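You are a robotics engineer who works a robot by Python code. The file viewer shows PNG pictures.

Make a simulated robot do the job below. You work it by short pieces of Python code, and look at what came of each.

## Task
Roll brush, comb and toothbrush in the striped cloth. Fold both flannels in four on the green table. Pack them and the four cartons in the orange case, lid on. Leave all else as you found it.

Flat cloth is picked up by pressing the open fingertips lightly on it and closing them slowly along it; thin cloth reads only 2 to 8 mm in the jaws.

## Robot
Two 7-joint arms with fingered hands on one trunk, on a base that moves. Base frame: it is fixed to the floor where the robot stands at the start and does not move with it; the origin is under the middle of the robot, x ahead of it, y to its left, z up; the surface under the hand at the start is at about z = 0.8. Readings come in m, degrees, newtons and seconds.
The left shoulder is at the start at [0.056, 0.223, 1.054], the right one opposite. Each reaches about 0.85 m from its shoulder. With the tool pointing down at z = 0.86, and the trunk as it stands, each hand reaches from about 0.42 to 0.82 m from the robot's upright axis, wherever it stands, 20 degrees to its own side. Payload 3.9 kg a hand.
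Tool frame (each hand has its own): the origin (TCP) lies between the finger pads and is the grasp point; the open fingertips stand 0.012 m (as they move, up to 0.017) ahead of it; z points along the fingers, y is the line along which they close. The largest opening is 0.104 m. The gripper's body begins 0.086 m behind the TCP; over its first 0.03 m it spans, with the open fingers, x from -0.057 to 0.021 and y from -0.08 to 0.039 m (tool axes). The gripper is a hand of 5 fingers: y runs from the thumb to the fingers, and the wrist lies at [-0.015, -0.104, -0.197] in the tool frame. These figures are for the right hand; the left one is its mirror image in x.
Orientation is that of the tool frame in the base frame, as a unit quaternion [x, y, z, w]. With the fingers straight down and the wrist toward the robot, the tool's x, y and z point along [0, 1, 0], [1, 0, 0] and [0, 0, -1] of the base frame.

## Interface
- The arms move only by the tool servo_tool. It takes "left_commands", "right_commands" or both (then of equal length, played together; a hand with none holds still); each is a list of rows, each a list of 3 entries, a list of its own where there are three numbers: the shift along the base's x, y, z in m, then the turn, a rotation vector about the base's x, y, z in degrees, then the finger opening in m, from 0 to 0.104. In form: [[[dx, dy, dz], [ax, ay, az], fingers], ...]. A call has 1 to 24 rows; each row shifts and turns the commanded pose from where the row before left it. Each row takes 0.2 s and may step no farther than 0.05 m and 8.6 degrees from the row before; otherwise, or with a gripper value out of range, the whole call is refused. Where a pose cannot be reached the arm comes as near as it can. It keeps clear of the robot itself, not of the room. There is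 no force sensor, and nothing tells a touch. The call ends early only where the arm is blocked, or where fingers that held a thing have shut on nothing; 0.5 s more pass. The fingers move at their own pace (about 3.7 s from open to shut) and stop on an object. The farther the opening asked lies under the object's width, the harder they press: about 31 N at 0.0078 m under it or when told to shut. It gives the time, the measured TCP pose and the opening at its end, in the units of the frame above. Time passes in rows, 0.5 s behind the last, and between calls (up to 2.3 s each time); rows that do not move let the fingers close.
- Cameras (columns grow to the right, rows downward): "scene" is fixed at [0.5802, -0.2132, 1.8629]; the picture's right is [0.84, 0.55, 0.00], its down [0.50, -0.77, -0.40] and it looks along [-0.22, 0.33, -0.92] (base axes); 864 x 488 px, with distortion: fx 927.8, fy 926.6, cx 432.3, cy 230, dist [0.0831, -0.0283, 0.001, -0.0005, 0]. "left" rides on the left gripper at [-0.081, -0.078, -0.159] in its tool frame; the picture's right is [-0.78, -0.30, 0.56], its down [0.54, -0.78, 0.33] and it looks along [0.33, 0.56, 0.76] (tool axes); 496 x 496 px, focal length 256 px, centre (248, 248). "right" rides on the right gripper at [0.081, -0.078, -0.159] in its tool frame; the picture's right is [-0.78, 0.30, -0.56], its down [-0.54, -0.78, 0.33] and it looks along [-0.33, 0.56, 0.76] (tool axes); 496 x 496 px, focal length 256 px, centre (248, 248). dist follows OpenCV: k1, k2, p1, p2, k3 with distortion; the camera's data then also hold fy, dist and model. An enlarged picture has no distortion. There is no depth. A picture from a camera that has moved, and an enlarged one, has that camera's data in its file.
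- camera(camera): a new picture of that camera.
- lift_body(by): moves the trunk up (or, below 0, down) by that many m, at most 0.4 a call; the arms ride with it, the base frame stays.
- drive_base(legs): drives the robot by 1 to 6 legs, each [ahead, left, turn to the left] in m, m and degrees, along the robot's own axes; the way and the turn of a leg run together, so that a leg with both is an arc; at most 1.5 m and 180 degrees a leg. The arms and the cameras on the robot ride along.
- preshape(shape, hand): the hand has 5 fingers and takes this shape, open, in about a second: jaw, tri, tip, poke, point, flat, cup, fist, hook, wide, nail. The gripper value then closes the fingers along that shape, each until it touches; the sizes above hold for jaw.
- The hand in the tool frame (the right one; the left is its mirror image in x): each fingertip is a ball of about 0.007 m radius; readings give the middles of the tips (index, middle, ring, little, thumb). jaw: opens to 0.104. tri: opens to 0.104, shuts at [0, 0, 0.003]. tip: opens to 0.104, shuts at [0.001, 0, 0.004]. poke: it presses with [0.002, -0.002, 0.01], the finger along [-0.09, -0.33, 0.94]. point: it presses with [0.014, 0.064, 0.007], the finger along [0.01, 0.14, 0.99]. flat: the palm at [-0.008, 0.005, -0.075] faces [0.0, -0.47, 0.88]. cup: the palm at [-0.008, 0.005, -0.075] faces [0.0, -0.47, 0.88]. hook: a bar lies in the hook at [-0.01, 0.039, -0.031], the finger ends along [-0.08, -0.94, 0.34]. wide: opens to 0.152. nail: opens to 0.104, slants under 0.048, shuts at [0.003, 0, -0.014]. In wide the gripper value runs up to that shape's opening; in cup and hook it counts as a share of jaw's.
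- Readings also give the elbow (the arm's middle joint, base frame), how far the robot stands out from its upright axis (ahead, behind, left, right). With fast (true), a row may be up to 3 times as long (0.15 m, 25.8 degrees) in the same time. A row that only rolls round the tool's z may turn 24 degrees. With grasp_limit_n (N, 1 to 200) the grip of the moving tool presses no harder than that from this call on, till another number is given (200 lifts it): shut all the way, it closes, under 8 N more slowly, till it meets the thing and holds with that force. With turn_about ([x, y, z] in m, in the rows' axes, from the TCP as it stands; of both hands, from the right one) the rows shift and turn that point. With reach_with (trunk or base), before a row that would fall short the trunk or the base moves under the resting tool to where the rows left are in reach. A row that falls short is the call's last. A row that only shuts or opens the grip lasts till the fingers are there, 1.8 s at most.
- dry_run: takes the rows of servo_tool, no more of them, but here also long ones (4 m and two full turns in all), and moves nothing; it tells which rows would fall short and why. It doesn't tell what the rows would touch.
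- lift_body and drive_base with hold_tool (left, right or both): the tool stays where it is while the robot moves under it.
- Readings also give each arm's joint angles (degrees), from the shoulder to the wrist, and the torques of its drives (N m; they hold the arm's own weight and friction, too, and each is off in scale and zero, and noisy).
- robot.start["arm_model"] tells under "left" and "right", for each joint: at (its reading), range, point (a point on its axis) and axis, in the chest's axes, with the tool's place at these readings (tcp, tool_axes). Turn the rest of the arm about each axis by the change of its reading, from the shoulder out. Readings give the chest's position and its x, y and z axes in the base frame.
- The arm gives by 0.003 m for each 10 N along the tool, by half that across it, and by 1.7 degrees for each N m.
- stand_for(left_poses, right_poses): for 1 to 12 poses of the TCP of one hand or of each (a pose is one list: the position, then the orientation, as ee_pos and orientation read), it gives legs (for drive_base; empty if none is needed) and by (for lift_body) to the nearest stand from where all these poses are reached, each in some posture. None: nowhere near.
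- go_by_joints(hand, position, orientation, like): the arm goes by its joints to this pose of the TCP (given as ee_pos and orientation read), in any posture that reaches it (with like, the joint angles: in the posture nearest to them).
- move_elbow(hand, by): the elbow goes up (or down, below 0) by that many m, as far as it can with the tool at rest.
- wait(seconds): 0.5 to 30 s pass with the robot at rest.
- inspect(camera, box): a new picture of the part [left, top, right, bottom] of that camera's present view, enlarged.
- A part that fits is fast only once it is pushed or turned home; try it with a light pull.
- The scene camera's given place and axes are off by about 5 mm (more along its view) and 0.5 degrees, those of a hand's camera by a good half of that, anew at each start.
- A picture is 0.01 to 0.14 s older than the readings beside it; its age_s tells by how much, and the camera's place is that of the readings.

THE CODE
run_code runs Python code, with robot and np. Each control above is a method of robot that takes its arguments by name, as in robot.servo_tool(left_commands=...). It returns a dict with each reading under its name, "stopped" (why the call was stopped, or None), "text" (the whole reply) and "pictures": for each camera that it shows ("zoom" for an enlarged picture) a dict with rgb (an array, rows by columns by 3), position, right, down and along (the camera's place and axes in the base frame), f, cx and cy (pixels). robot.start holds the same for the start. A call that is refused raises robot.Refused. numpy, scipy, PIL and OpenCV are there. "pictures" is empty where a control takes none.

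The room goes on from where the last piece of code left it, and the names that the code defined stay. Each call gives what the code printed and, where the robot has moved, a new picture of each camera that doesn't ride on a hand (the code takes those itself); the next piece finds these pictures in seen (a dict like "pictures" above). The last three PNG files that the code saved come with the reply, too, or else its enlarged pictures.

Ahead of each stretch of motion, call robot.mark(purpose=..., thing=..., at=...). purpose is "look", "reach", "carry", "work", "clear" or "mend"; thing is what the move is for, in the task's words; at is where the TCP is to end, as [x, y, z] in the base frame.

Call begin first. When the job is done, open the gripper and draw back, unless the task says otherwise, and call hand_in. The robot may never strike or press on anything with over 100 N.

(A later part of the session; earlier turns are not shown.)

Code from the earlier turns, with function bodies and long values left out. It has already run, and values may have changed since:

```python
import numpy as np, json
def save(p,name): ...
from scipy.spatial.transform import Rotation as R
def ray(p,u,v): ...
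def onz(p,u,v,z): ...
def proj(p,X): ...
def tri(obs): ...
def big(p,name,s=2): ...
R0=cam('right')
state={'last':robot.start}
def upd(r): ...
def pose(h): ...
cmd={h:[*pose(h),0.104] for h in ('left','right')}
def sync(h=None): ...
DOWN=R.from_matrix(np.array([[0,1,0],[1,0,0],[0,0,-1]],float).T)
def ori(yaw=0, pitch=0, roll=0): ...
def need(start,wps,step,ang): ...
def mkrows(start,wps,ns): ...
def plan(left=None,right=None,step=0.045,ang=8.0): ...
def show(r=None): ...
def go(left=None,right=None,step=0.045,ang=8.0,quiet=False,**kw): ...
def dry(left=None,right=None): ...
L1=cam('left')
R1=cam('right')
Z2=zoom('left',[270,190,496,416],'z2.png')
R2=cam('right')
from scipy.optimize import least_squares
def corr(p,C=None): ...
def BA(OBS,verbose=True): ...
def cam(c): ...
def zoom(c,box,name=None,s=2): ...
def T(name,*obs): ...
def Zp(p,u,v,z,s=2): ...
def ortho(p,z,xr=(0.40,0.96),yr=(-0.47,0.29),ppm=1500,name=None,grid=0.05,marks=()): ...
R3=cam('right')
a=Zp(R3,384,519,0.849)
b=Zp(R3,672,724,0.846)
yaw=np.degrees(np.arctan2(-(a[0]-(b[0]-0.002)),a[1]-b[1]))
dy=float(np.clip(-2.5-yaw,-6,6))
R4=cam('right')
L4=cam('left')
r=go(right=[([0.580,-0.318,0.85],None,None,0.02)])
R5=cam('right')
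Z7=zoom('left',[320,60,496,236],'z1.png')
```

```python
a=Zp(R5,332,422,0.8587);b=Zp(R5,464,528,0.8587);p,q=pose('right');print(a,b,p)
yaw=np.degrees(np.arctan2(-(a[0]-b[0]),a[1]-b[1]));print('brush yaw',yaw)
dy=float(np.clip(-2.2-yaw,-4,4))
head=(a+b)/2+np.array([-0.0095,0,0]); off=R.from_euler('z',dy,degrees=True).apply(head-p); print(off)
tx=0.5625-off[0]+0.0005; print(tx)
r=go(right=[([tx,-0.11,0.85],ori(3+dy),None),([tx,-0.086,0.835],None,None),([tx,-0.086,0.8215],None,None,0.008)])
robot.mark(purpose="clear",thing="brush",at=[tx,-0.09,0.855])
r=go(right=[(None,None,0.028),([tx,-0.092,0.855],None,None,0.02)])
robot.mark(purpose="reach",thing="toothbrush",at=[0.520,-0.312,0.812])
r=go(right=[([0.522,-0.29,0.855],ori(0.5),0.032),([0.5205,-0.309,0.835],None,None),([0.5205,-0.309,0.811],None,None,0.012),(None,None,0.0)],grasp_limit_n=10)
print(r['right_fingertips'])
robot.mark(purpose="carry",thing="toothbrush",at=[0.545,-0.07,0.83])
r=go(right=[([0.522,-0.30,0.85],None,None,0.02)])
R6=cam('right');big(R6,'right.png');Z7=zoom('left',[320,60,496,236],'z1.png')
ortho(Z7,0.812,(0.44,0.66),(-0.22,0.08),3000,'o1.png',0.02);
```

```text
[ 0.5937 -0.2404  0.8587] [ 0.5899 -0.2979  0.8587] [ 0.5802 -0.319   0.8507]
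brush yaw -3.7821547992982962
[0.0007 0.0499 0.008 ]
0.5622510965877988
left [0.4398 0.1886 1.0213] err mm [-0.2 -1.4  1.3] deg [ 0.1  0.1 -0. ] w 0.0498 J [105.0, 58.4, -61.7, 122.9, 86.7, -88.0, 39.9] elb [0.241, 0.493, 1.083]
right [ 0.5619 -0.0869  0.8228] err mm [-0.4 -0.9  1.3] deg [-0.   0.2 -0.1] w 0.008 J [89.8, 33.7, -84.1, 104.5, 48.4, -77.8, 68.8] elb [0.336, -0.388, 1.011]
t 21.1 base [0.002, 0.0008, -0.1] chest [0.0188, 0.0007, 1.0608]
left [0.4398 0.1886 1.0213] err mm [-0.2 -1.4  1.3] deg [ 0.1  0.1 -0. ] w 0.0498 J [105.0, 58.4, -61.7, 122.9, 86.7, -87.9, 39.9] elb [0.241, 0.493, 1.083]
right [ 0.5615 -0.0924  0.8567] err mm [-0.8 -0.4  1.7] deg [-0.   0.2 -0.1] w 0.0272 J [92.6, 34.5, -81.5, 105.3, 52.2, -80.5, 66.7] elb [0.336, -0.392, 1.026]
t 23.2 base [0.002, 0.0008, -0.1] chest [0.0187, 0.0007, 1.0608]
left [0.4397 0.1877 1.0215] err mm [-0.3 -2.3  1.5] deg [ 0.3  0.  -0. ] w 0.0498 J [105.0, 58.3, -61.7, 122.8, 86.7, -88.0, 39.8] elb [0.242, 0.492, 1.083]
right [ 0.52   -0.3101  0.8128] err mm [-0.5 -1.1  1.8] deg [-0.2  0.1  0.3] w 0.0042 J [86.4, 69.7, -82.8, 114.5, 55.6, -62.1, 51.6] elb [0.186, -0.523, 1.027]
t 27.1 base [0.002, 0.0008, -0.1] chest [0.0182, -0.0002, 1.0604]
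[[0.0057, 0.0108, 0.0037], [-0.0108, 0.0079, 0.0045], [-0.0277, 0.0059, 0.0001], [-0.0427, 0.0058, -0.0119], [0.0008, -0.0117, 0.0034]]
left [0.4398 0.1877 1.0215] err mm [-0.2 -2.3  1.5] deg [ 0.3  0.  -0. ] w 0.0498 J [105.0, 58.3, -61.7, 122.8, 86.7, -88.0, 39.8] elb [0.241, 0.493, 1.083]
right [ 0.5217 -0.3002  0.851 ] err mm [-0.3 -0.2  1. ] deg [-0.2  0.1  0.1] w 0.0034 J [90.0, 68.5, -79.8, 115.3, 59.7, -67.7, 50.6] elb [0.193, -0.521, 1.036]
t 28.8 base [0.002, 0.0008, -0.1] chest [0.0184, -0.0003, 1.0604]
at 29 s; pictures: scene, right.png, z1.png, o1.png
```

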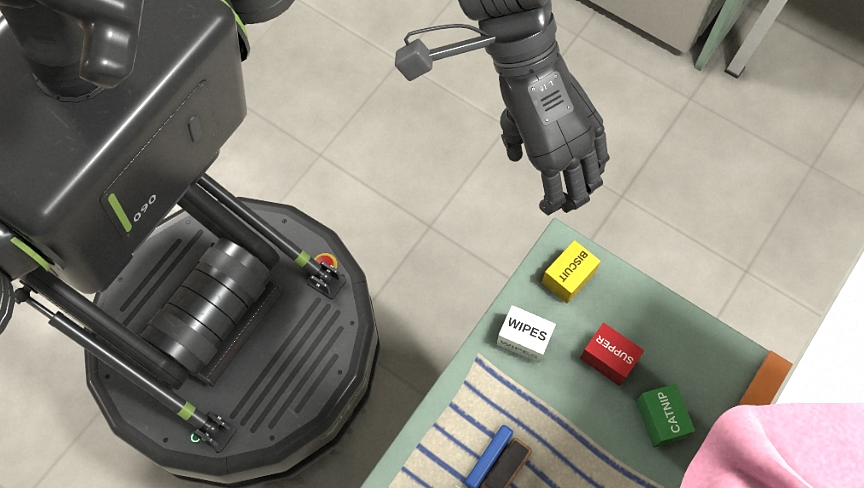

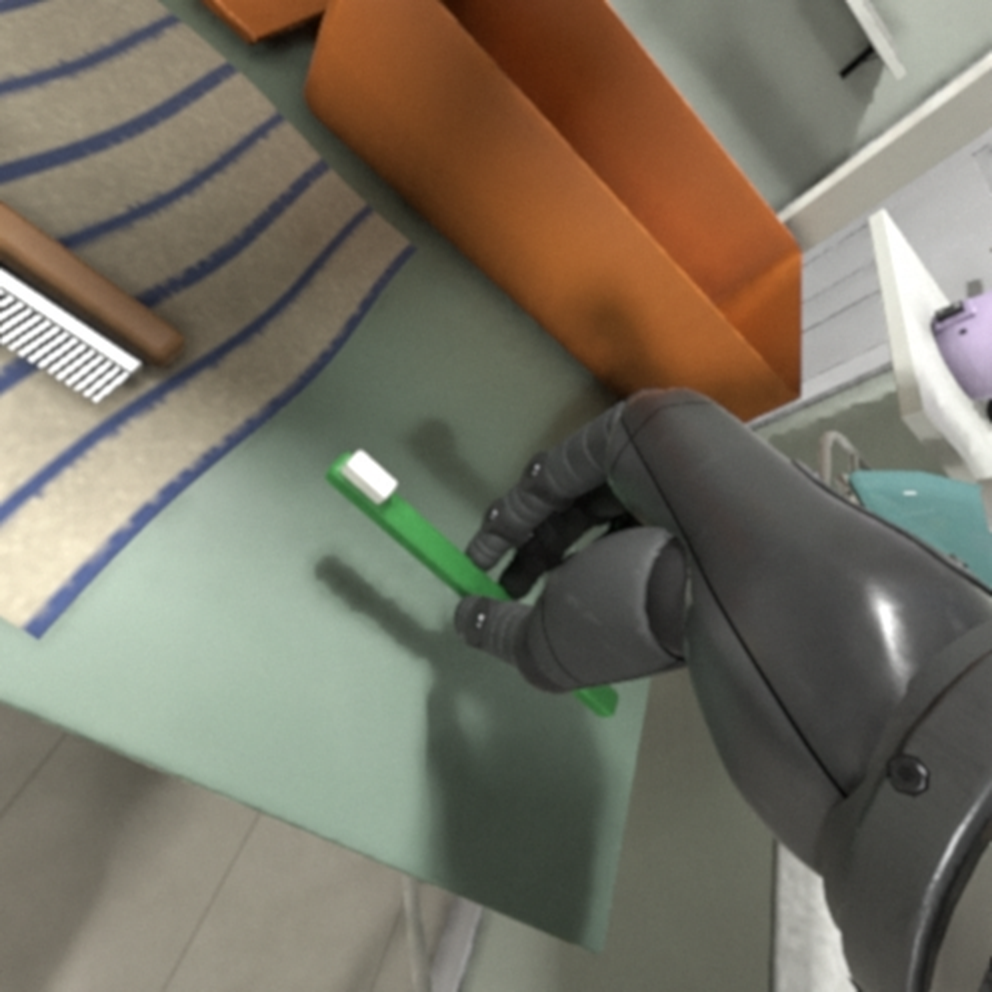

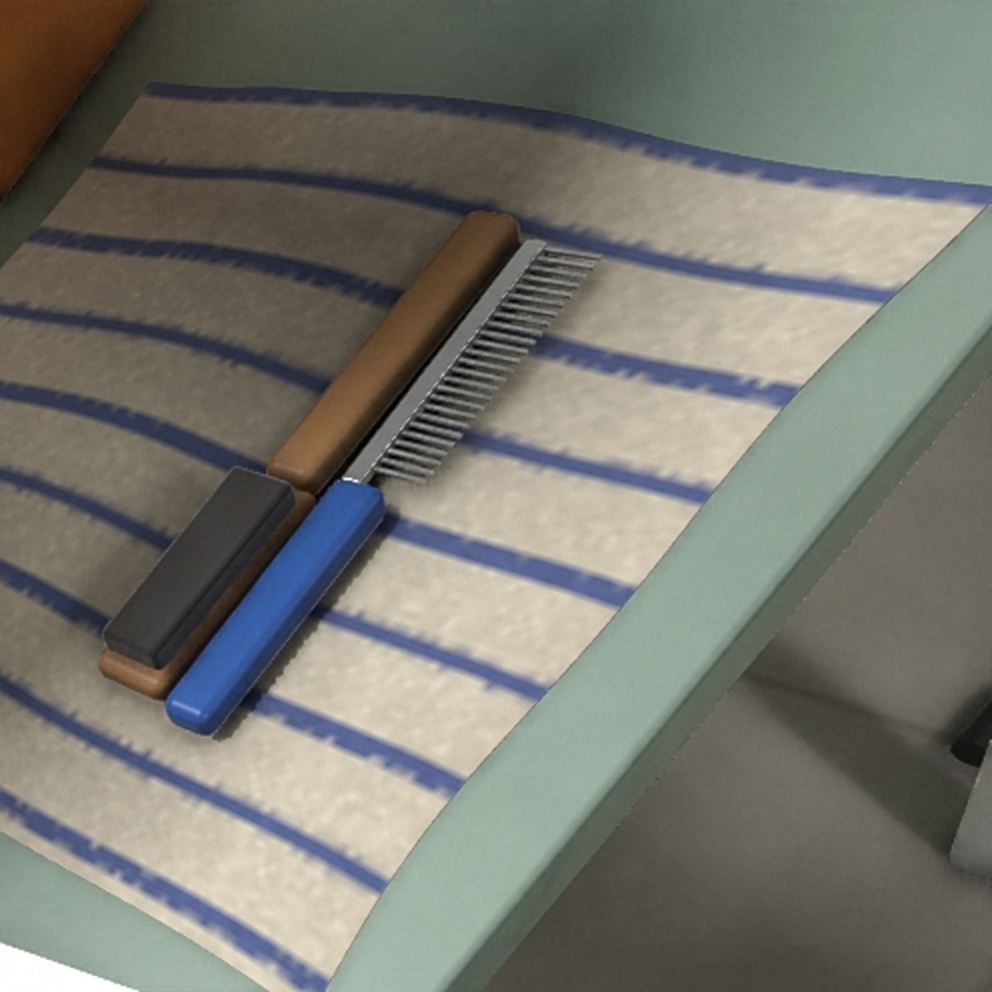

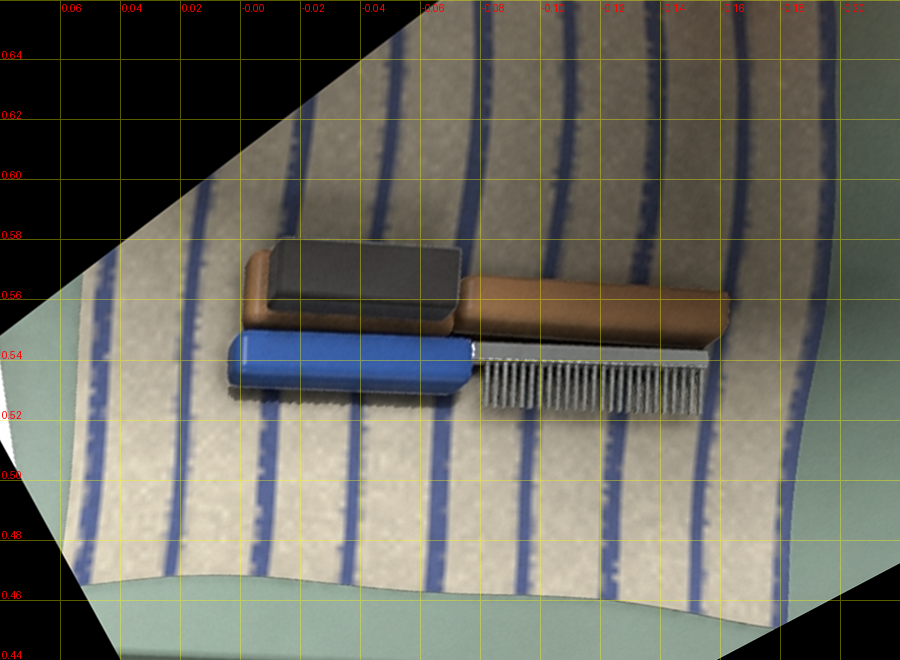

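```python
p,q=pose('right')
a=Zp(R6,400,513,0.849);b=Zp(R6,611,699,0.849);print(a,b,p)
yaw=np.degrees(np.arctan2(-(a[0]-b[0]),a[1]-b[1]));print('tooth yaw',yaw)
dy=float(np.clip(-2.2-yaw,-7,7))
r=go(right=[([0.543,-0.11,0.855],ori(0.5+dy),None),([0.5445,-0.080,0.842],None,None),([0.5445,-0.080,0.827],None,None,0.008)])
robot.mark(purpose="clear",thing="toothbrush",at=[0.535,-0.10,0.865])
r=go(right=[(None,None,0.022),([0.5445,-0.082,0.85],None,None,0.012),([0.52,-0.13,0.865],ori(3),0.04)])
R7=cam('right');big(R7,'right.png');Z7=zoom('left',[320,60,496,236],'z1.png')
```

```text
[ 0.5287 -0.2586  0.849 ] [ 0.5089 -0.3717  0.849 ] [ 0.5217 -0.3002  0.851 ]
tooth yaw -9.88597171788709
left [0.4398 0.1886 1.0213] err mm [-0.2 -1.4  1.3] deg [ 0.1  0.1 -0. ] w 0.0498 J [105.1, 58.3, -61.6, 122.9, 86.8, -88.1, 39.9] elb [0.242, 0.493, 1.083]
right [ 0.5438 -0.0804  0.8278] err mm [-0.7 -0.4  0.8] deg [ 0.1 -0.1  0. ] w 0.0042 J [90.4, 34.8, -84.1, 108.6, 49.0, -78.0, 68.5] elb [0.334, -0.394, 1.012]
t 31.2 base [0.002, 0.0008, -0.1] chest [0.0191, 0.0007, 1.0599]
left [0.4398 0.1884 1.0213] err mm [-0.2 -1.6  1.3] deg [ 0.1  0.1 -0. ] w 0.0498 J [105.3, 58.3, -61.5, 122.8, 86.9, -88.2, 39.9] elb [0.242, 0.492, 1.082]
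right [ 0.5194 -0.131   0.866 ] err mm [-0.6 -1.   1. ] deg [ 0.2 -0.3 -0.1] w 0.0391 J [94.0, 43.5, -81.5, 117.1, 53.6, -83.0, 70.7] elb [0.307, -0.434, 1.033]
t 33.6 base [0.002, 0.0008, -0.1] chest [0.0192, 0.0004, 1.0592]
at 34 s; pictures: scene, right.png, z1.png
```

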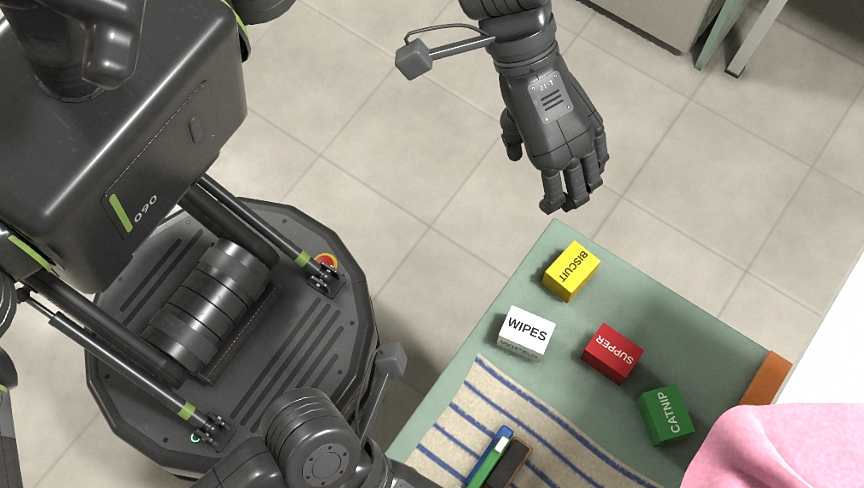

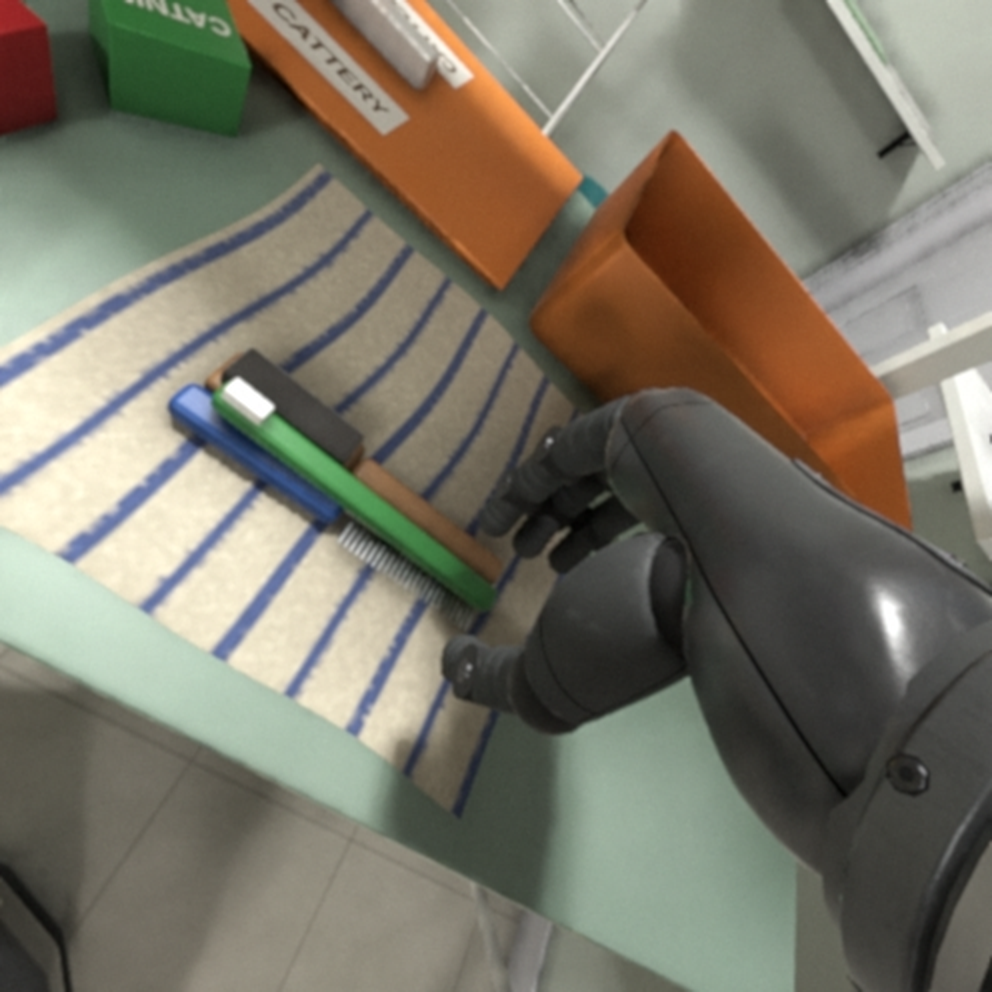

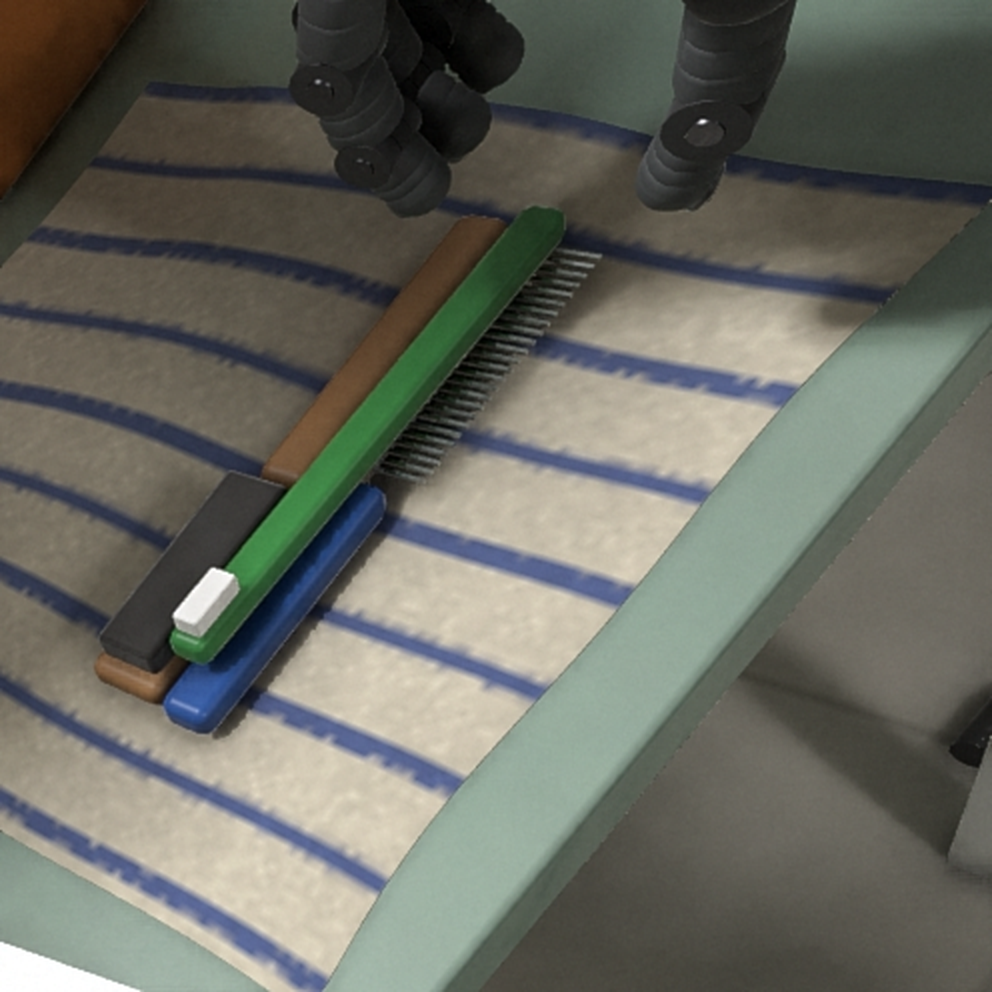

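```python
def o2(yaw=0,pitch=0,lean=0):
    return R.from_euler('z',yaw,degrees=True)*R.from_euler('y',-pitch,degrees=True)*R.from_euler('x',lean,degrees=True)*DOWN
def atF(F,Q,w):
    # TCP that puts the middle between index and middle fingertip balls at F
    return np.array(F,float)-Q.apply([0,w/2+0.007,0.004])
def atT(Tb,Q,w):
    return np.array(Tb,float)-Q.apply([0,-w/2-0.007,0.003])
def tips(h,r=None):
    r=r or state['last'];p=np.array(r[h+'_ee_pos']);q=R.from_quat(r[h+'_orientation'])
    return p+q.apply(np.array(r[h+'_fingertips']))
print('edge',Zp(Z7,445,991,0.8),Zp(Z7,991,322,0.8),Zp(R7,0,640,0.8),Zp(R7,700,985,0.8),Zp(R4,0,750,0.8))
print('cloth edge',Zp(R7,150,613,0.802),Zp(R7,70,562,0.802),Zp(R7,410,776,0.802),Zp(R7,460,818,0.802),Zp(R4,140,692,0.802))
T('wipes top FR',(Z2,537,815,2),(R0,198,377,2),(L4,637,452,2))
T('wipes top NR',(Z2,671,837,2),(R0,135,468,2),(L4,706,473,2))
T('wipes top NL',(Z2,668,934,2),(R0,31,432,2),(L4,679,529,2))
T('wipes top FL',(Z2,527,904,2),(R0,108,335,2),(L4,611,497,2))
QL=o2(-6,40,-6);QR=o2(2,40,6)
FL=np.array([0.4905,0.013,0.809]);FR=np.array([0.477,-0.166,0.809])
r=dry(left=[(atF(FL+[-0.01,0.02,0.05],QL,0.07),QL,0.07),(atF(FL,QL,0.07),QL,0.07),(atF(FL+[-0.041,0,0],QL,0.07),QL,0.07),([0.50,0.013,0.87],o2(-6,10,-6),0.0),([0.545,0.013,0.825],o2(-6,-25,-6),0.0)],
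    right=[(atF(FR+[-0.01,-0.01,0.05],QR,0.07),QR,0.07),(atF(FR,QR,0.07),QR,0.07),(atF(FR+[-0.035,0,0],QR,0.07),QR,0.07),([0.493,-0.166,0.87],o2(2,10,6),0.0),([0.538,-0.166,0.825],o2(2,-25,6),0.0)])
```

```text
edge [0.4452 0.0376 0.8   ] [ 0.438  -0.1576  0.8   ] [ 0.4424 -0.0123  0.8   ] [ 0.433  -0.3583  0.8   ] [0.4444 0.0412 0.8   ]
cloth edge [ 0.4683 -0.0416  0.802 ] [ 0.471  -0.0114  0.802 ] [ 0.4588 -0.1611  0.802 ] [ 0.4531 -0.1906  0.802 ] [0.4704 0.0205 0.802 ]
wipes top FR [0.5327 0.0877 0.8429] [[-0.8, -0.6], [-0.4, 0.3], [0.1, 0.1]]
wipes top NR [0.4779 0.0801 0.847 ] [[-0.5, -1.7], [0.3, 0.5], [-0.5, 1.0]]
wipes top NL [0.4733 0.1186 0.8402] [[0.6, 1.0], [-0.2, -0.4], [0.1, -0.6]]
wipes top FL [0.5282 0.1264 0.841 ] [[-1.1, -0.9], [-0.0, -0.3], [0.6, 0.5]]
left hand would fall short: row 1 (row 1: joint 4 at its end (1 is at the shoulder); short by 0.11 m and 21.0 degrees; another posture of the arm reaches the last pose; with reach_with the robot looks for a place from which the rows are in reach)
right hand would fall short: row 1, 2, 4 (row 1: joint 4 at its end (1 is at the shoulder); short by 0.031 m and 12.0 degrees; another posture of the arm reaches the last pose; with reach_with the robot looks for a place from which the rows are in reach)
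left fingertips at the last pose, as now bent (base frame): [[0.571, 0.003, 0.81], [0.572, 0.02, 0.808], [0.576, 0.036, 0.81], [0.584, 0.052, 0.818], [0.513, 0.015, 0.837]]
right fingertips at the last pose, as now bent (base frame): [[0.56, -0.159, 0.811], [0.56, -0.176, 0.81], [0.563, -0.193, 0.811], [0.568, -0.209, 0.82], [0.511, -0.167, 0.835]]
at 34 s; pictures: scene
```

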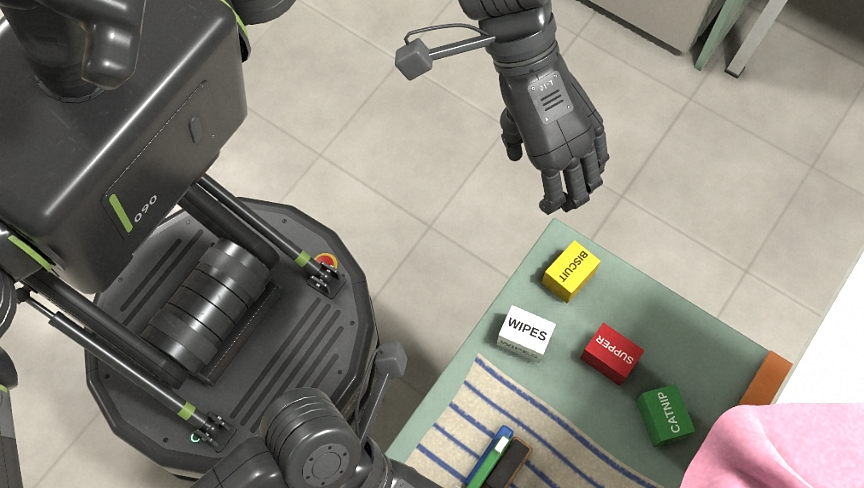

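```python
AM=robot.start['arm_model']
def chestT(r=None):
    r=r or state['last']; return np.array(r['chest position'],float),np.array(r['chest axes'],float).T
def fk(h,J,ch=None):
    m=AM[h]; c,C=ch or chestT()
    Rm=np.eye(3);t=np.zeros(3);pts=[]
    for i in range(7):
        a=np.array(m['axis'][i]);a/=np.linalg.norm(a);p=np.array(m['point'][i])
        pts.append(c+C@(Rm@p+t))
        Ri=R.from_rotvec(a*np.radians(J[i]-m['at'][i])).as_matrix()
        t=Rm@(p-Ri@p)+t;Rm=Rm@Ri
    return c+C@(Rm@np.array(m['tcp'])+t),R.from_matrix(C@Rm@np.array(m['tool_axes']).T),np.array(pts)
def ik(h,P,Q,J0=None,ch=None,mar=3):
    J0=np.array(J0 if J0 is not None else state['last'][h+'_joint angles'],float); rg=np.array(AM[h]['range'])
    lo,hi=rg[:,0]+mar,rg[:,1]-mar
    def f(J):
        p,q,_=fk(h,J,ch); return np.r_[(p-P)*1000,(q*Q.inv()).as_rotvec(degrees=True)*3,(J-J0)*0.01]
    s=least_squares(f,np.clip(J0,lo+.1,hi-.1),bounds=(lo,hi))
    p,q,pts=fk(h,s.x,ch)
    return s.x,np.linalg.norm(p-P),np.degrees((q*Q.inv()).magnitude()),pts
for h in ('left','right'):
    p,q,pts=fk(h,state['last'][h+'_joint angles']);print(p,pose(h)[0],pts[3],pts[5])
T('board foot',(R1,213,712,2),(R2,257,717,2),(R0,370,770,2))
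print('board top edge',[Zp(L1,u,v,0.85) for u,v in ((790,402),(990,368))], Zp(R1,400,950,0.85),Zp(R1,520,650,0.85))
c0,C0=chestT()
for dx,dyy,dz in ((-0.1,-0.075,0),(-0.15,-0.075,0),(-0.1,-0.075,0.1),(-0.06,-0.075,0.1)):
    ch=(c0+[dx,dyy,dz],C0); print('shift',dx,dyy,dz)
    for h,ps in (('left',[(atF(FL+[-0.041,0,0],QL,0.07),QL),([0.545,0.013,0.825],o2(-6,-25,-6)),([0.55,0.013,0.825],o2(-6,-50,-6)),([0.67,0.013,0.812],o2(-6,0,-6))]),('right',[(atF(FR+[-0.035,0,0],QR,0.07),QR),([0.538,-0.166,0.825],o2(2,-25,6))])):
        J=None
        for Pp,Q in ps:
            J,e,a,pts=ik(h,np.array(Pp),Q,J,ch);print('  ',h,J.round(),round(e*1000,1),round(a,1),'elb',pts[3].round(2))
```

```text
[0.4383 0.1871 1.023 ] [0.4398 0.1884 1.0213] [0.2423 0.4916 1.0824] [0.3497 0.2441 1.2204]
[ 0.5181 -0.1317  0.8671] [ 0.5194 -0.131   0.866 ] [ 0.3077 -0.4352  1.0321] [ 0.4135 -0.1529  1.0637]
board foot [ 0.4437 -0.4054  0.0095] [[0.2, -1.4], [1.0, -0.2], [-0.8, 1.6]]
board top edge [array([ 0.6686, -0.4963,  0.85  ]), array([ 0.413, -0.474,  0.85 ])] [ 0.3376 -0.4591  0.85  ] [ 0.5126 -0.4787  0.85  ]
shift -0.1 -0.075 0
   left [ 56.  45. -82. 125. -24. -68.  91.] 0.0 0.0 elb [0.14 0.37 0.89]
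   left [ 82.   8. -45.  50.  48. -94.  26.] 0.0 0.0 elb [0.27 0.18 0.97]
   left [ 96.  -6. -52.   7.  57. -94.  12.] 21.3 9.1 elb [0.28 0.1  1.05]
   left [ 87.   3. -53.  28.  48. -58.  17.] 0.0 0.0 elb [0.28 0.15 0.99]
   right [ 69.  43. -98. 126. -23. -79. 101.] 0.0 0.0 elb [ 0.18 -0.51  0.92]
   right [ 83.  12. -54.  55.  55. -93.  34.] 0.0 0.0 elb [ 0.27 -0.35  0.97]
shift -0.15 -0.075 0
   left [ 56.  42. -76. 116. -20. -60.  88.] 0.0 0.0 elb [0.1  0.35 0.88]
   left [ 96.  -7. -30.   7.  33. -79.   8.] 2.0 0.9 elb [0.23 0.1  1.05]
   left [ 96.  -6. -40.   7.  45. -87.  11.] 39.6 17.1 elb [0.23 0.1  1.05]
   left [ 91.  -5. -40.   7.  41. -44.   6.] 18.8 6.3 elb [0.23 0.1  1.02]
   right [ 71.  41. -94. 118. -20. -71. 101.] 0.0 0.0 elb [ 0.13 -0.5   0.93]
   right [ 92.  -2. -45.  20.  46. -84.  17.] 0.0 0.0 elb [ 0.23 -0.27  1.02]
shift -0.1 -0.075 0.1
   left [ 54.  41. -93. 111. -39. -64. 108.] 0.0 0.0 elb [0.14 0.35 0.97]
   left [ 74.   7. -48.  45.  46. -83.  24.] 0.0 0.0 elb [0.26 0.17 1.03]
   left [ 87.  -6. -55.   7.  59. -84.  11.] 24.7 10.7 elb [0.28 0.1  1.1 ]
   left [ 84.  -5. -56.   7.  56. -41.   6.] 2.5 0.8 elb [0.27 0.1  1.08]
   right [  64.   38. -107.  112.  -35.  -76.  114.] 0.0 0.0 elb [ 0.17 -0.49  0.99]
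   right [ 76.  11. -57.  50.  52. -82.  32.] 0.0 0.0 elb [ 0.26 -0.34  1.03]
shift -0.06 -0.075 0.1
   left [ 54.  43. -99. 116. -42. -70. 108.] 0.0 0.0 elb [0.17 0.36 0.97]
   left [ 71.  15. -55.  63.  51. -86.  33.] 0.0 0.0 elb [0.28 0.22 1.01]
   left [ 87.  -7. -55.   7.  58. -90.  11.] 10.2 4.4 elb [0.32 0.09 1.09]
   left [ 72.   9. -54.  45.  40. -54.  26.] 0.0 0.0 elb [0.29 0.18 1.02]
   right [  62.   39. -110.  117.  -38.  -82.  114.] 0.0 0.0 elb [ 0.21 -0.49  0.99]
   right [ 73.  18. -61.  66.  55. -84.  41.] 0.0 0.0 elb [ 0.29 -0.38  1.02]
at 34 s; pictures: none, as the robot has not moved
```

```python
S1=seen['scene'];S1['cam']='scene'
for u,v in ((376,335),(345,245),(290,205),(215,478),(290,455),(88,380),(120,440)): print(Zp(S1,u,v,0.22,1))
T('board corner',(Z2,533,28,2),(R1,560,545,2))
T('iron tip',(L1,745,388,2),(R2,823,412,2),(R3,846,416,2),(R6,852,474,2))
def pl(P,Q): return [float(x) for x in list(P)+list(Q.as_quat())]
LP=[pl(atF(FL+[-0.041,0,0],QL,0.07),QL),pl([0.545,0.013,0.825],o2(-6,-25,-6)),pl([0.66,0.013,0.812],o2(-6,0,-6))]
RP=[pl(atF(FR+[-0.035,0,0],QR,0.07),QR),pl([0.538,-0.166,0.825],o2(2,-25,6)),pl([0.65,-0.166,0.812],o2(2,0,6))]
r=robot.stand_for(left_poses=LP,right_poses=RP);print(r['text'])
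for dx,dyy,dz in ((0,0,0.15),(-0.05,-0.03,0.1),(-0.07,-0.03,0.06),(-0.05,0,0.1)):
    ch=(c0+[dx,dyy,dz],C0); print('shift',dx,dyy,dz)
    for h,ps in (('left',LP),('right',RP)):
        J=None
        for x in ps:
            J,e,a,pts=ik(h,np.array(x[:3]),R.from_quat(x[3:]),J,ch);print('  ',h,J.round(),round(e*1000,1),round(a,1),'elb',pts[3].round(2))
```

```text
[0.2292 0.1316 0.22  ]
[0.0787 0.2454 0.22  ]
[-0.0588  0.2554  0.22  ]
[ 0.1425 -0.2261  0.22  ]
[ 0.2268 -0.1261  0.22  ]
[-0.1525 -0.2146  0.22  ]
[-0.0354 -0.2643  0.22  ]
board corner [ 0.6389 -0.488   0.8627] [[23.3, 3.0], [9.1, -16.5]]
iron tip [ 0.7556 -0.5475  0.8673] [[0.2, 0.1], [1.7, 0.3], [-0.2, 0.5], [-1.2, -1.2]]
legs: [[0.0, -0.075, 0.0]]
by: 0.0
shift 0 0 0.15
   left [  55.   26. -114.  109.  -43.  -88.  115.] 0.0 0.0 elb [0.27 0.35 0.99]
   left [ 66.  12. -65.  72.  49. -82.  48.] 0.0 0.0 elb [0.33 0.27 1.03]
   left [ 67.  10. -67.  61.  32. -56.  48.] 0.0 0.0 elb [0.34 0.26 1.03]
   right [  58.   48. -121.  116.  -52.  -83.  126.] 0.0 0.0 elb [ 0.22 -0.46  1.04]
   right [ 70.  36. -73.  84.  62. -74.  47.] 0.0 0.0 elb [ 0.3  -0.4   1.07]
   right [ 68.  32. -73.  74.  42. -51.  49.] 0.0 0.0 elb [ 0.31 -0.38  1.06]
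shift -0.05 -0.03 0.1
   left [  56.   35. -102.  115.  -40.  -78.  107.] 0.0 0.0 elb [0.21 0.36 0.96]
   left [ 71.  10. -56.  63.  49. -87.  38.] 0.0 0.0 elb [0.3  0.23 1.01]
   left [ 72.   7. -58.  50.  37. -57.  35.] 0.0 0.0 elb [0.3  0.22 1.01]
   right [  61.   47. -110.  120.  -42.  -78.  116.] 0.0 0.0 elb [ 0.19 -0.48  1.  ]
   right [ 73.  26. -63.  72.  59. -83.  40.] 0.0 0.0 elb [ 0.28 -0.38  1.02]
   right [ 72.  22. -64.  62.  43. -56.  39.] 0.0 0.0 elb [ 0.29 -0.36  1.02]
shift -0.07 -0.03 0.06
   left [ 57.  36. -96. 119. -34. -76. 100.] 0.0 0.0 elb [0.19 0.37 0.93]
   left [ 75.   7. -51.  58.  48. -90.  34.] 0.0 0.0 elb [0.29 0.22 0.99]
   left [ 76.   4. -53.  45.  37. -59.  30.] 0.0 0.0 elb [0.29 0.2  0.99]
   right [  63.   50. -104.  124.  -36.  -75.  110.] 0.0 0.0 elb [ 0.17 -0.49  0.97]
   right [ 76.  23. -59.  67.  59. -88.  37.] 0.0 0.0 elb [ 0.27 -0.36  1.  ]
   right [ 75.  19. -60.  57.  45. -60.  34.] 0.0 0.0 elb [ 0.28 -0.35  0.99]
shift -0.05 0 0.1
   left [  58.   29. -104.  113.  -37.  -81.  107.] 0.0 0.0 elb [0.22 0.36 0.95]
   left [ 72.   6. -56.  60.  47. -86.  39.] 0.0 0.0 elb [0.3  0.24 1.01]
   left [ 73.   3. -59.  47.  35. -56.  36.] 0.0 0.0 elb [0.3  0.22 1.02]
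   right [  61.   53. -110.  121.  -45.  -74.  118.] 0.0 0.0 elb [ 0.17 -0.47  1.01]
   right [ 73.  29. -63.  73.  61. -82.  38.] 0.0 0.0 elb [ 0.27 -0.37  1.03]
   right [ 72.  25. -64.  62.  46. -55.  37.] 0.0 0.0 elb [ 0.28 -0.35  1.02]
at 34 s; pictures: scene
```

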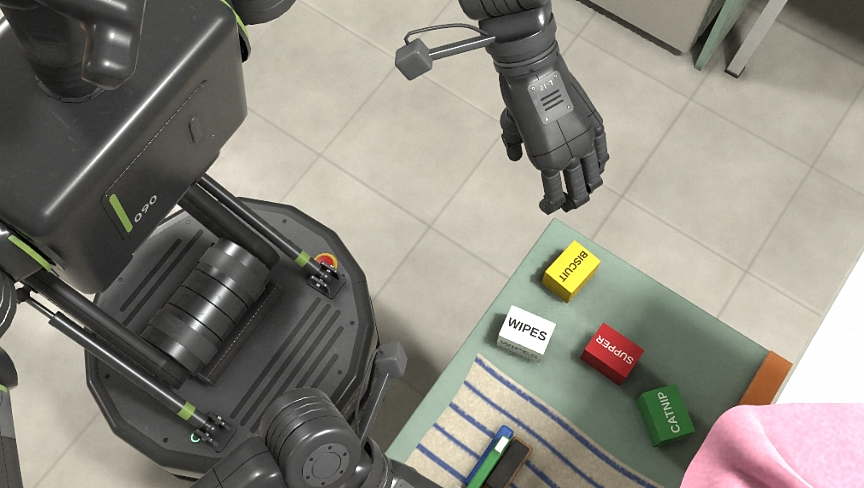

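```python
robot.mark(purpose="reach",thing="striped cloth",at=[0.46,-0.166,0.83])
r=upd(robot.drive_base(legs=[[-0.05,-0.04,0]]));sync();show()
r=upd(robot.lift_body(by=0.10,hold_tool='both'));sync();show();print(r['chest axes'],r['stands out'],r['trunk travel left (down, up)'])
r=dry(left=[([0.44,0.08,0.93],o2(-15,20,-3),0.07),(atF(FL+[-0.01,0.0,0.04],QL,0.07),QL,0.07),(atF(FL,QL,0.07),QL,0.07),(atF(FL+[-0.041,0,0],QL,0.07),QL,0.07),([0.50,0.013,0.87],o2(-6,10,-6),0.0),([0.545,0.013,0.825],o2(-6,-25,-6),0.0)],
    right=[([0.46,-0.17,0.85],o2(2,20,3),0.07),(atF(FR+[-0.01,0,0.04],QR,0.07),QR,0.07),(atF(FR,QR,0.07),QR,0.07),(atF(FR+[-0.035,0,0],QR,0.07),QR,0.07),([0.493,-0.166,0.87],o2(2,10,6),0.0),([0.538,-0.166,0.825],o2(2,-25,6),0.0)])
R8=cam('right');ortho(R8,0.801,(0.40,0.76),(-0.24,0.14),2500,'o1.png',0.02);
```

```text
left [0.3914 0.1486 1.021 ] err mm [0. 0. 0.] deg [0. 0. 0.] w 0.0498 J [105.3, 58.3, -61.6, 122.7, 86.8, -88.2, 39.9] elb [0.193, 0.452, 1.082]
right [ 0.4706 -0.1707  0.8653] err mm [0. 0. 0.] deg [0. 0. 0.] w 0.0391 J [94.0, 43.4, -81.5, 117.0, 53.6, -83.0, 70.6] elb [0.258, -0.474, 1.033]
t 35.2 base [-0.0475, -0.039, -0.2] chest [-0.0296, -0.0392, 1.0592]
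left [0.3907 0.1488 1.0207] err mm [0. 0. 0.] deg [0. 0. 0.] w 0.0498 J [87.9, 60.8, -72.0, 124.0, 72.7, -73.6, 39.2] elb [0.152, 0.46, 1.151]
right [ 0.47   -0.1706  0.8651] err mm [0. 0. 0.] deg [0. 0. 0.] w 0.0391 J [79.1, 40.5, -90.3, 106.9, 41.9, -69.9, 72.3] elb [0.229, -0.461, 1.098]
t 37.5 base [-0.0475, -0.039, -0.2] chest [-0.0633, -0.0392, 1.1613]
[[0.9987, -0.0006, -0.0506], [0.0006, 1.0, -0.0005], [0.0506, 0.0005, 0.9987]] [0.58, 0.38, 0.57, 0.48] [-0.277, 0.114]
every row is in reach
left fingertips at the last pose, as now bent (base frame): [[0.572, 0.004, 0.809], [0.573, 0.021, 0.807], [0.576, 0.037, 0.809], [0.584, 0.053, 0.817], [0.514, 0.016, 0.837]]
right fingertips at the last pose, as now bent (base frame): [[0.561, -0.159, 0.811], [0.561, -0.176, 0.809], [0.563, -0.193, 0.811], [0.569, -0.209, 0.82], [0.512, -0.167, 0.834]]
at 38 s; pictures: scene, o1.png
```

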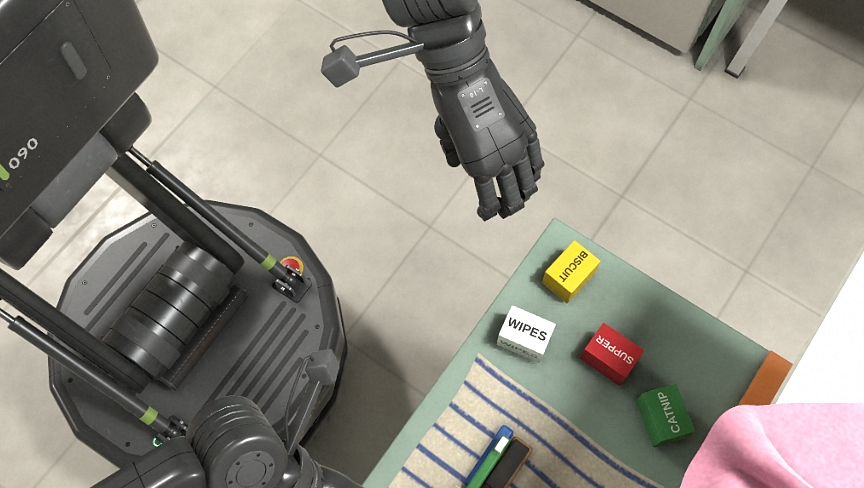

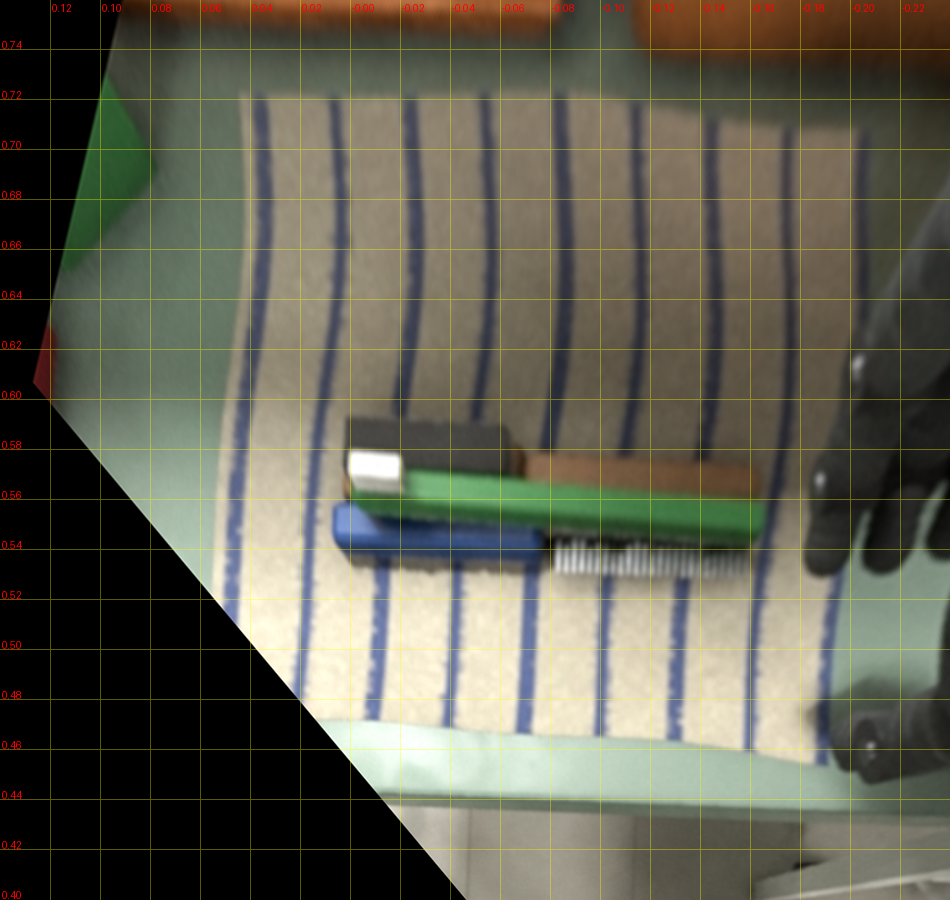

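```python
FL=np.array([0.492,0.010,0.809]);FR=np.array([0.479,-0.166,0.809])
robot.mark(purpose="reach",thing="striped cloth",at=list(atF(FR,QR,0.07)))
r=go(left=[([0.43,0.07,0.92],o2(-15,22,-3),0.07),(atF(FL+[-0.012,0.0,0.045],QL,0.07),QL,0.07),(atF(FL+[0,0,0.005],QL,0.07),QL,0.07,0.02)],
    right=[([0.455,-0.17,0.85],o2(2,22,3),0.07),(atF(FR+[-0.012,0,0.045],QR,0.07),QR,0.07),(atF(FR+[0,0,0.005],QR,0.07),QR,0.07,0.02)])
print(tips('left'));print(tips('right'))
tq0={h:np.array(r[h+'_joint torques']) for h in ('left','right')};print(tq0)
R9=cam('right');big(R9,'right.png');L9=cam('left');big(L9,'left.png')
```

```text
left [0.4577 0.014  0.7908] err mm [ 0.2 -0.   0.7] deg [ 0.1 -0.   0.1] w 0.0688 J [41.6, 33.5, -83.0, 104.4, -37.7, -60.5, 99.4] elb [0.155, 0.348, 0.942]
right [ 0.4443 -0.1688  0.7907] err mm [-0.  -1.2  0.6] deg [-0.  -0.   0.1] w 0.0688 J [50.9, 44.2, -96.9, 109.9, -37.9, -66.0, 112.0] elb [0.158, -0.477, 0.994]
t 40.5 base [-0.0475, -0.039, -0.2] chest [-0.0643, -0.0402, 1.1629]
[[0.4913 0.0037 0.8152]
 [0.4944 0.0206 0.8144]
 [0.4954 0.037  0.8165]
 [0.491  0.0545 0.8256]
 [0.4265 0.0164 0.761 ]]
[[ 0.479  -0.161   0.8155]
 [ 0.4803 -0.1778  0.8141]
 [ 0.4793 -0.1955  0.8151]
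 [ 0.4742 -0.2111  0.826 ]
 [ 0.4133 -0.1695  0.7614]]
{'left': array([15.68,  1.98,  7.17,  2.58, -1.16,  0.11, -0.03]), 'right': array([11.51,  2.66,  5.53,  3.32, -1.05, -0.27, -0.01])}
at 41 s; pictures: scene, right.png, left.png
```

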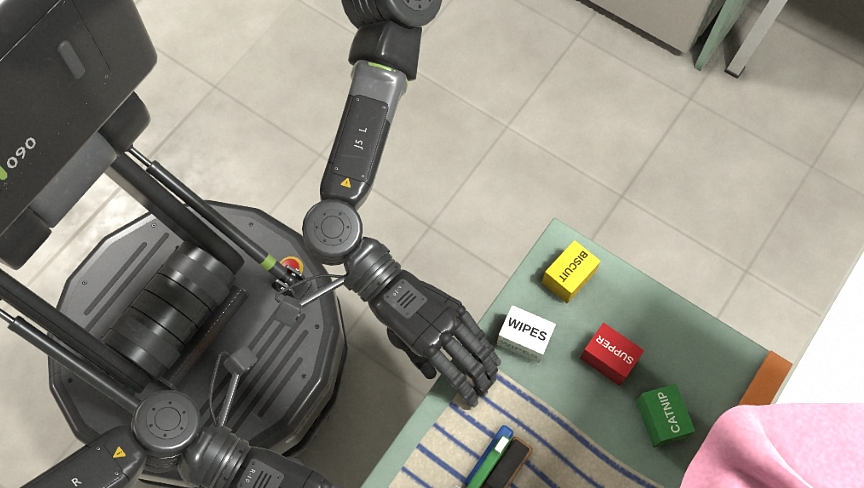

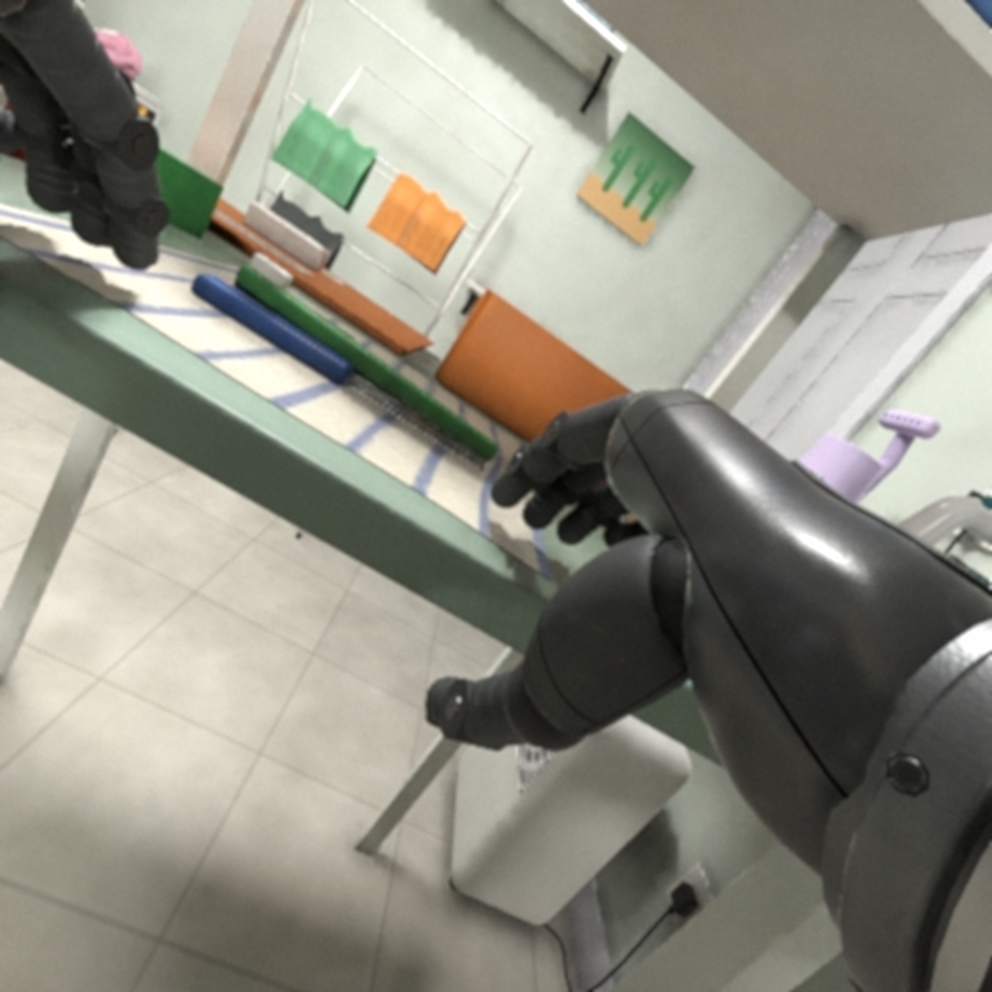

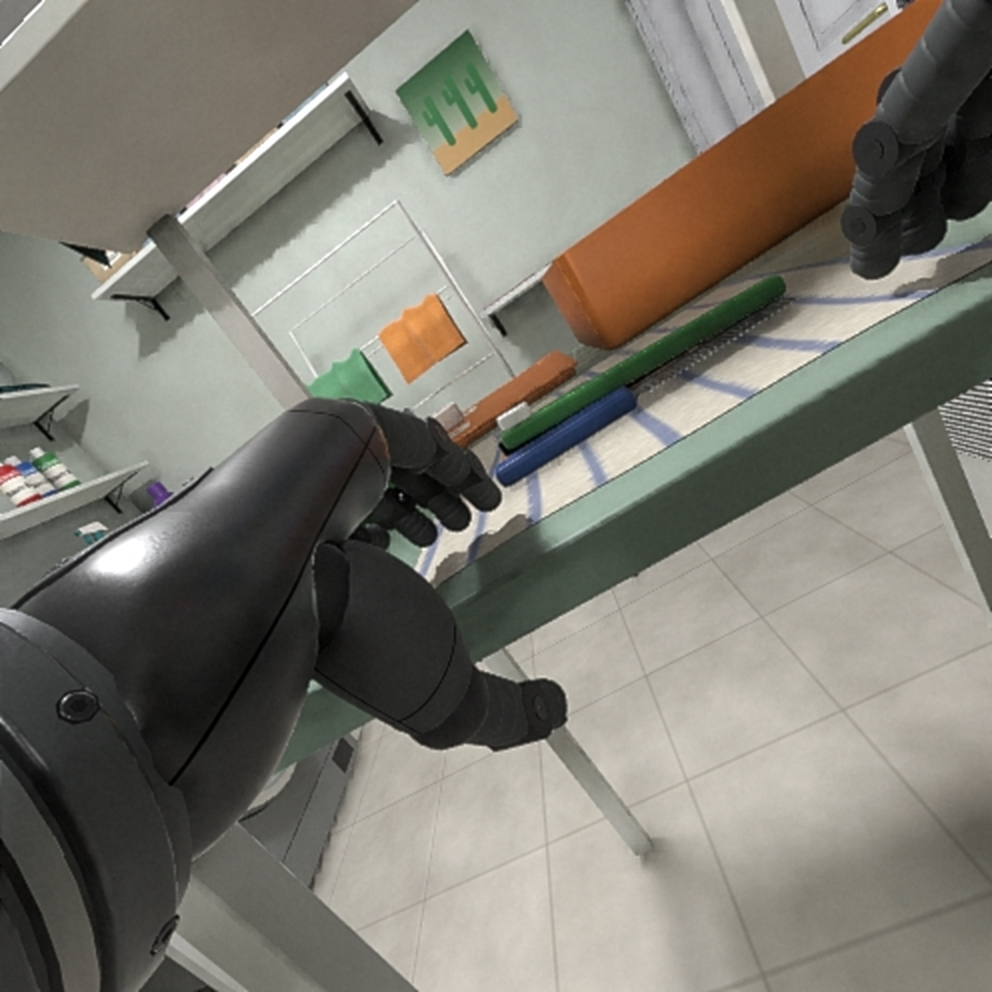

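```python
def rel(h,d): return cmd[h][0]+np.array(d,float)
r=go(left=[(rel('left',[0,0,-0.0075]),None,None,0.004)],right=[(rel('right',[0,0,-0.0075]),None,None,0.004)])
print(tips('left'));print(tips('right'));print(r['left_fingertips'],r['right_fingertips'])
print({h:np.array(r[h+'_joint torques'])-tq0[h] for h in ('left','right')})
zoom('left',[380,90,496,206],'z1.png');zoom('right',[0,80,116,196],'z2.png');
```

```text
left [0.4574 0.014  0.7832] err mm [-0.1 -0.   0.6] deg [-0.  -0.1  0.2] w 0.069 J [40.9, 33.1, -83.0, 103.0, -39.1, -59.9, 100.4] elb [0.153, 0.345, 0.939]
right [ 0.4448 -0.1679  0.7837] err mm [ 0.5 -0.3  1.1] deg [-0.1 -0.1  0.1] w 0.0697 J [50.1, 43.5, -96.8, 108.5, -38.9, -65.7, 112.7] elb [0.158, -0.474, 0.99]
t 42.1 base [-0.0475, -0.039, -0.2] chest [-0.0648, -0.0401, 1.1629]
[[0.491  0.0038 0.8076]
 [0.4941 0.0203 0.8068]
 [0.495  0.0371 0.8089]
 [0.4906 0.0546 0.818 ]
 [0.4263 0.0163 0.7533]]
[[ 0.4795 -0.1601  0.8085]
 [ 0.4816 -0.1764  0.8077]
 [ 0.4798 -0.1946  0.8081]
 [ 0.4746 -0.2101  0.8191]
 [ 0.4138 -0.1686  0.7544]]
[[-0.0063, 0.0421, 0.0042], [0.0105, 0.0426, 0.004], [0.027, 0.0434, 0.0001], [0.0427, 0.0445, -0.0125], [-0.0006, -0.0431, 0.0028]] [[0.0061, 0.0427, 0.0042], [-0.0104, 0.0433, 0.0041], [-0.0282, 0.0417, 0.0003], [-0.0422, 0.0444, -0.0133], [0.0002, -0.0426, 0.0025]]
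{'left': array([-2.23, -0.66, -0.87, -0.11,  0.17, -0.03, -0.02]), 'right': array([-1.07, -0.1 , -0.32, -0.32,  0.36,  0.09,  0.  ])}
at 42 s; pictures: scene, z1.png, z2.png
```

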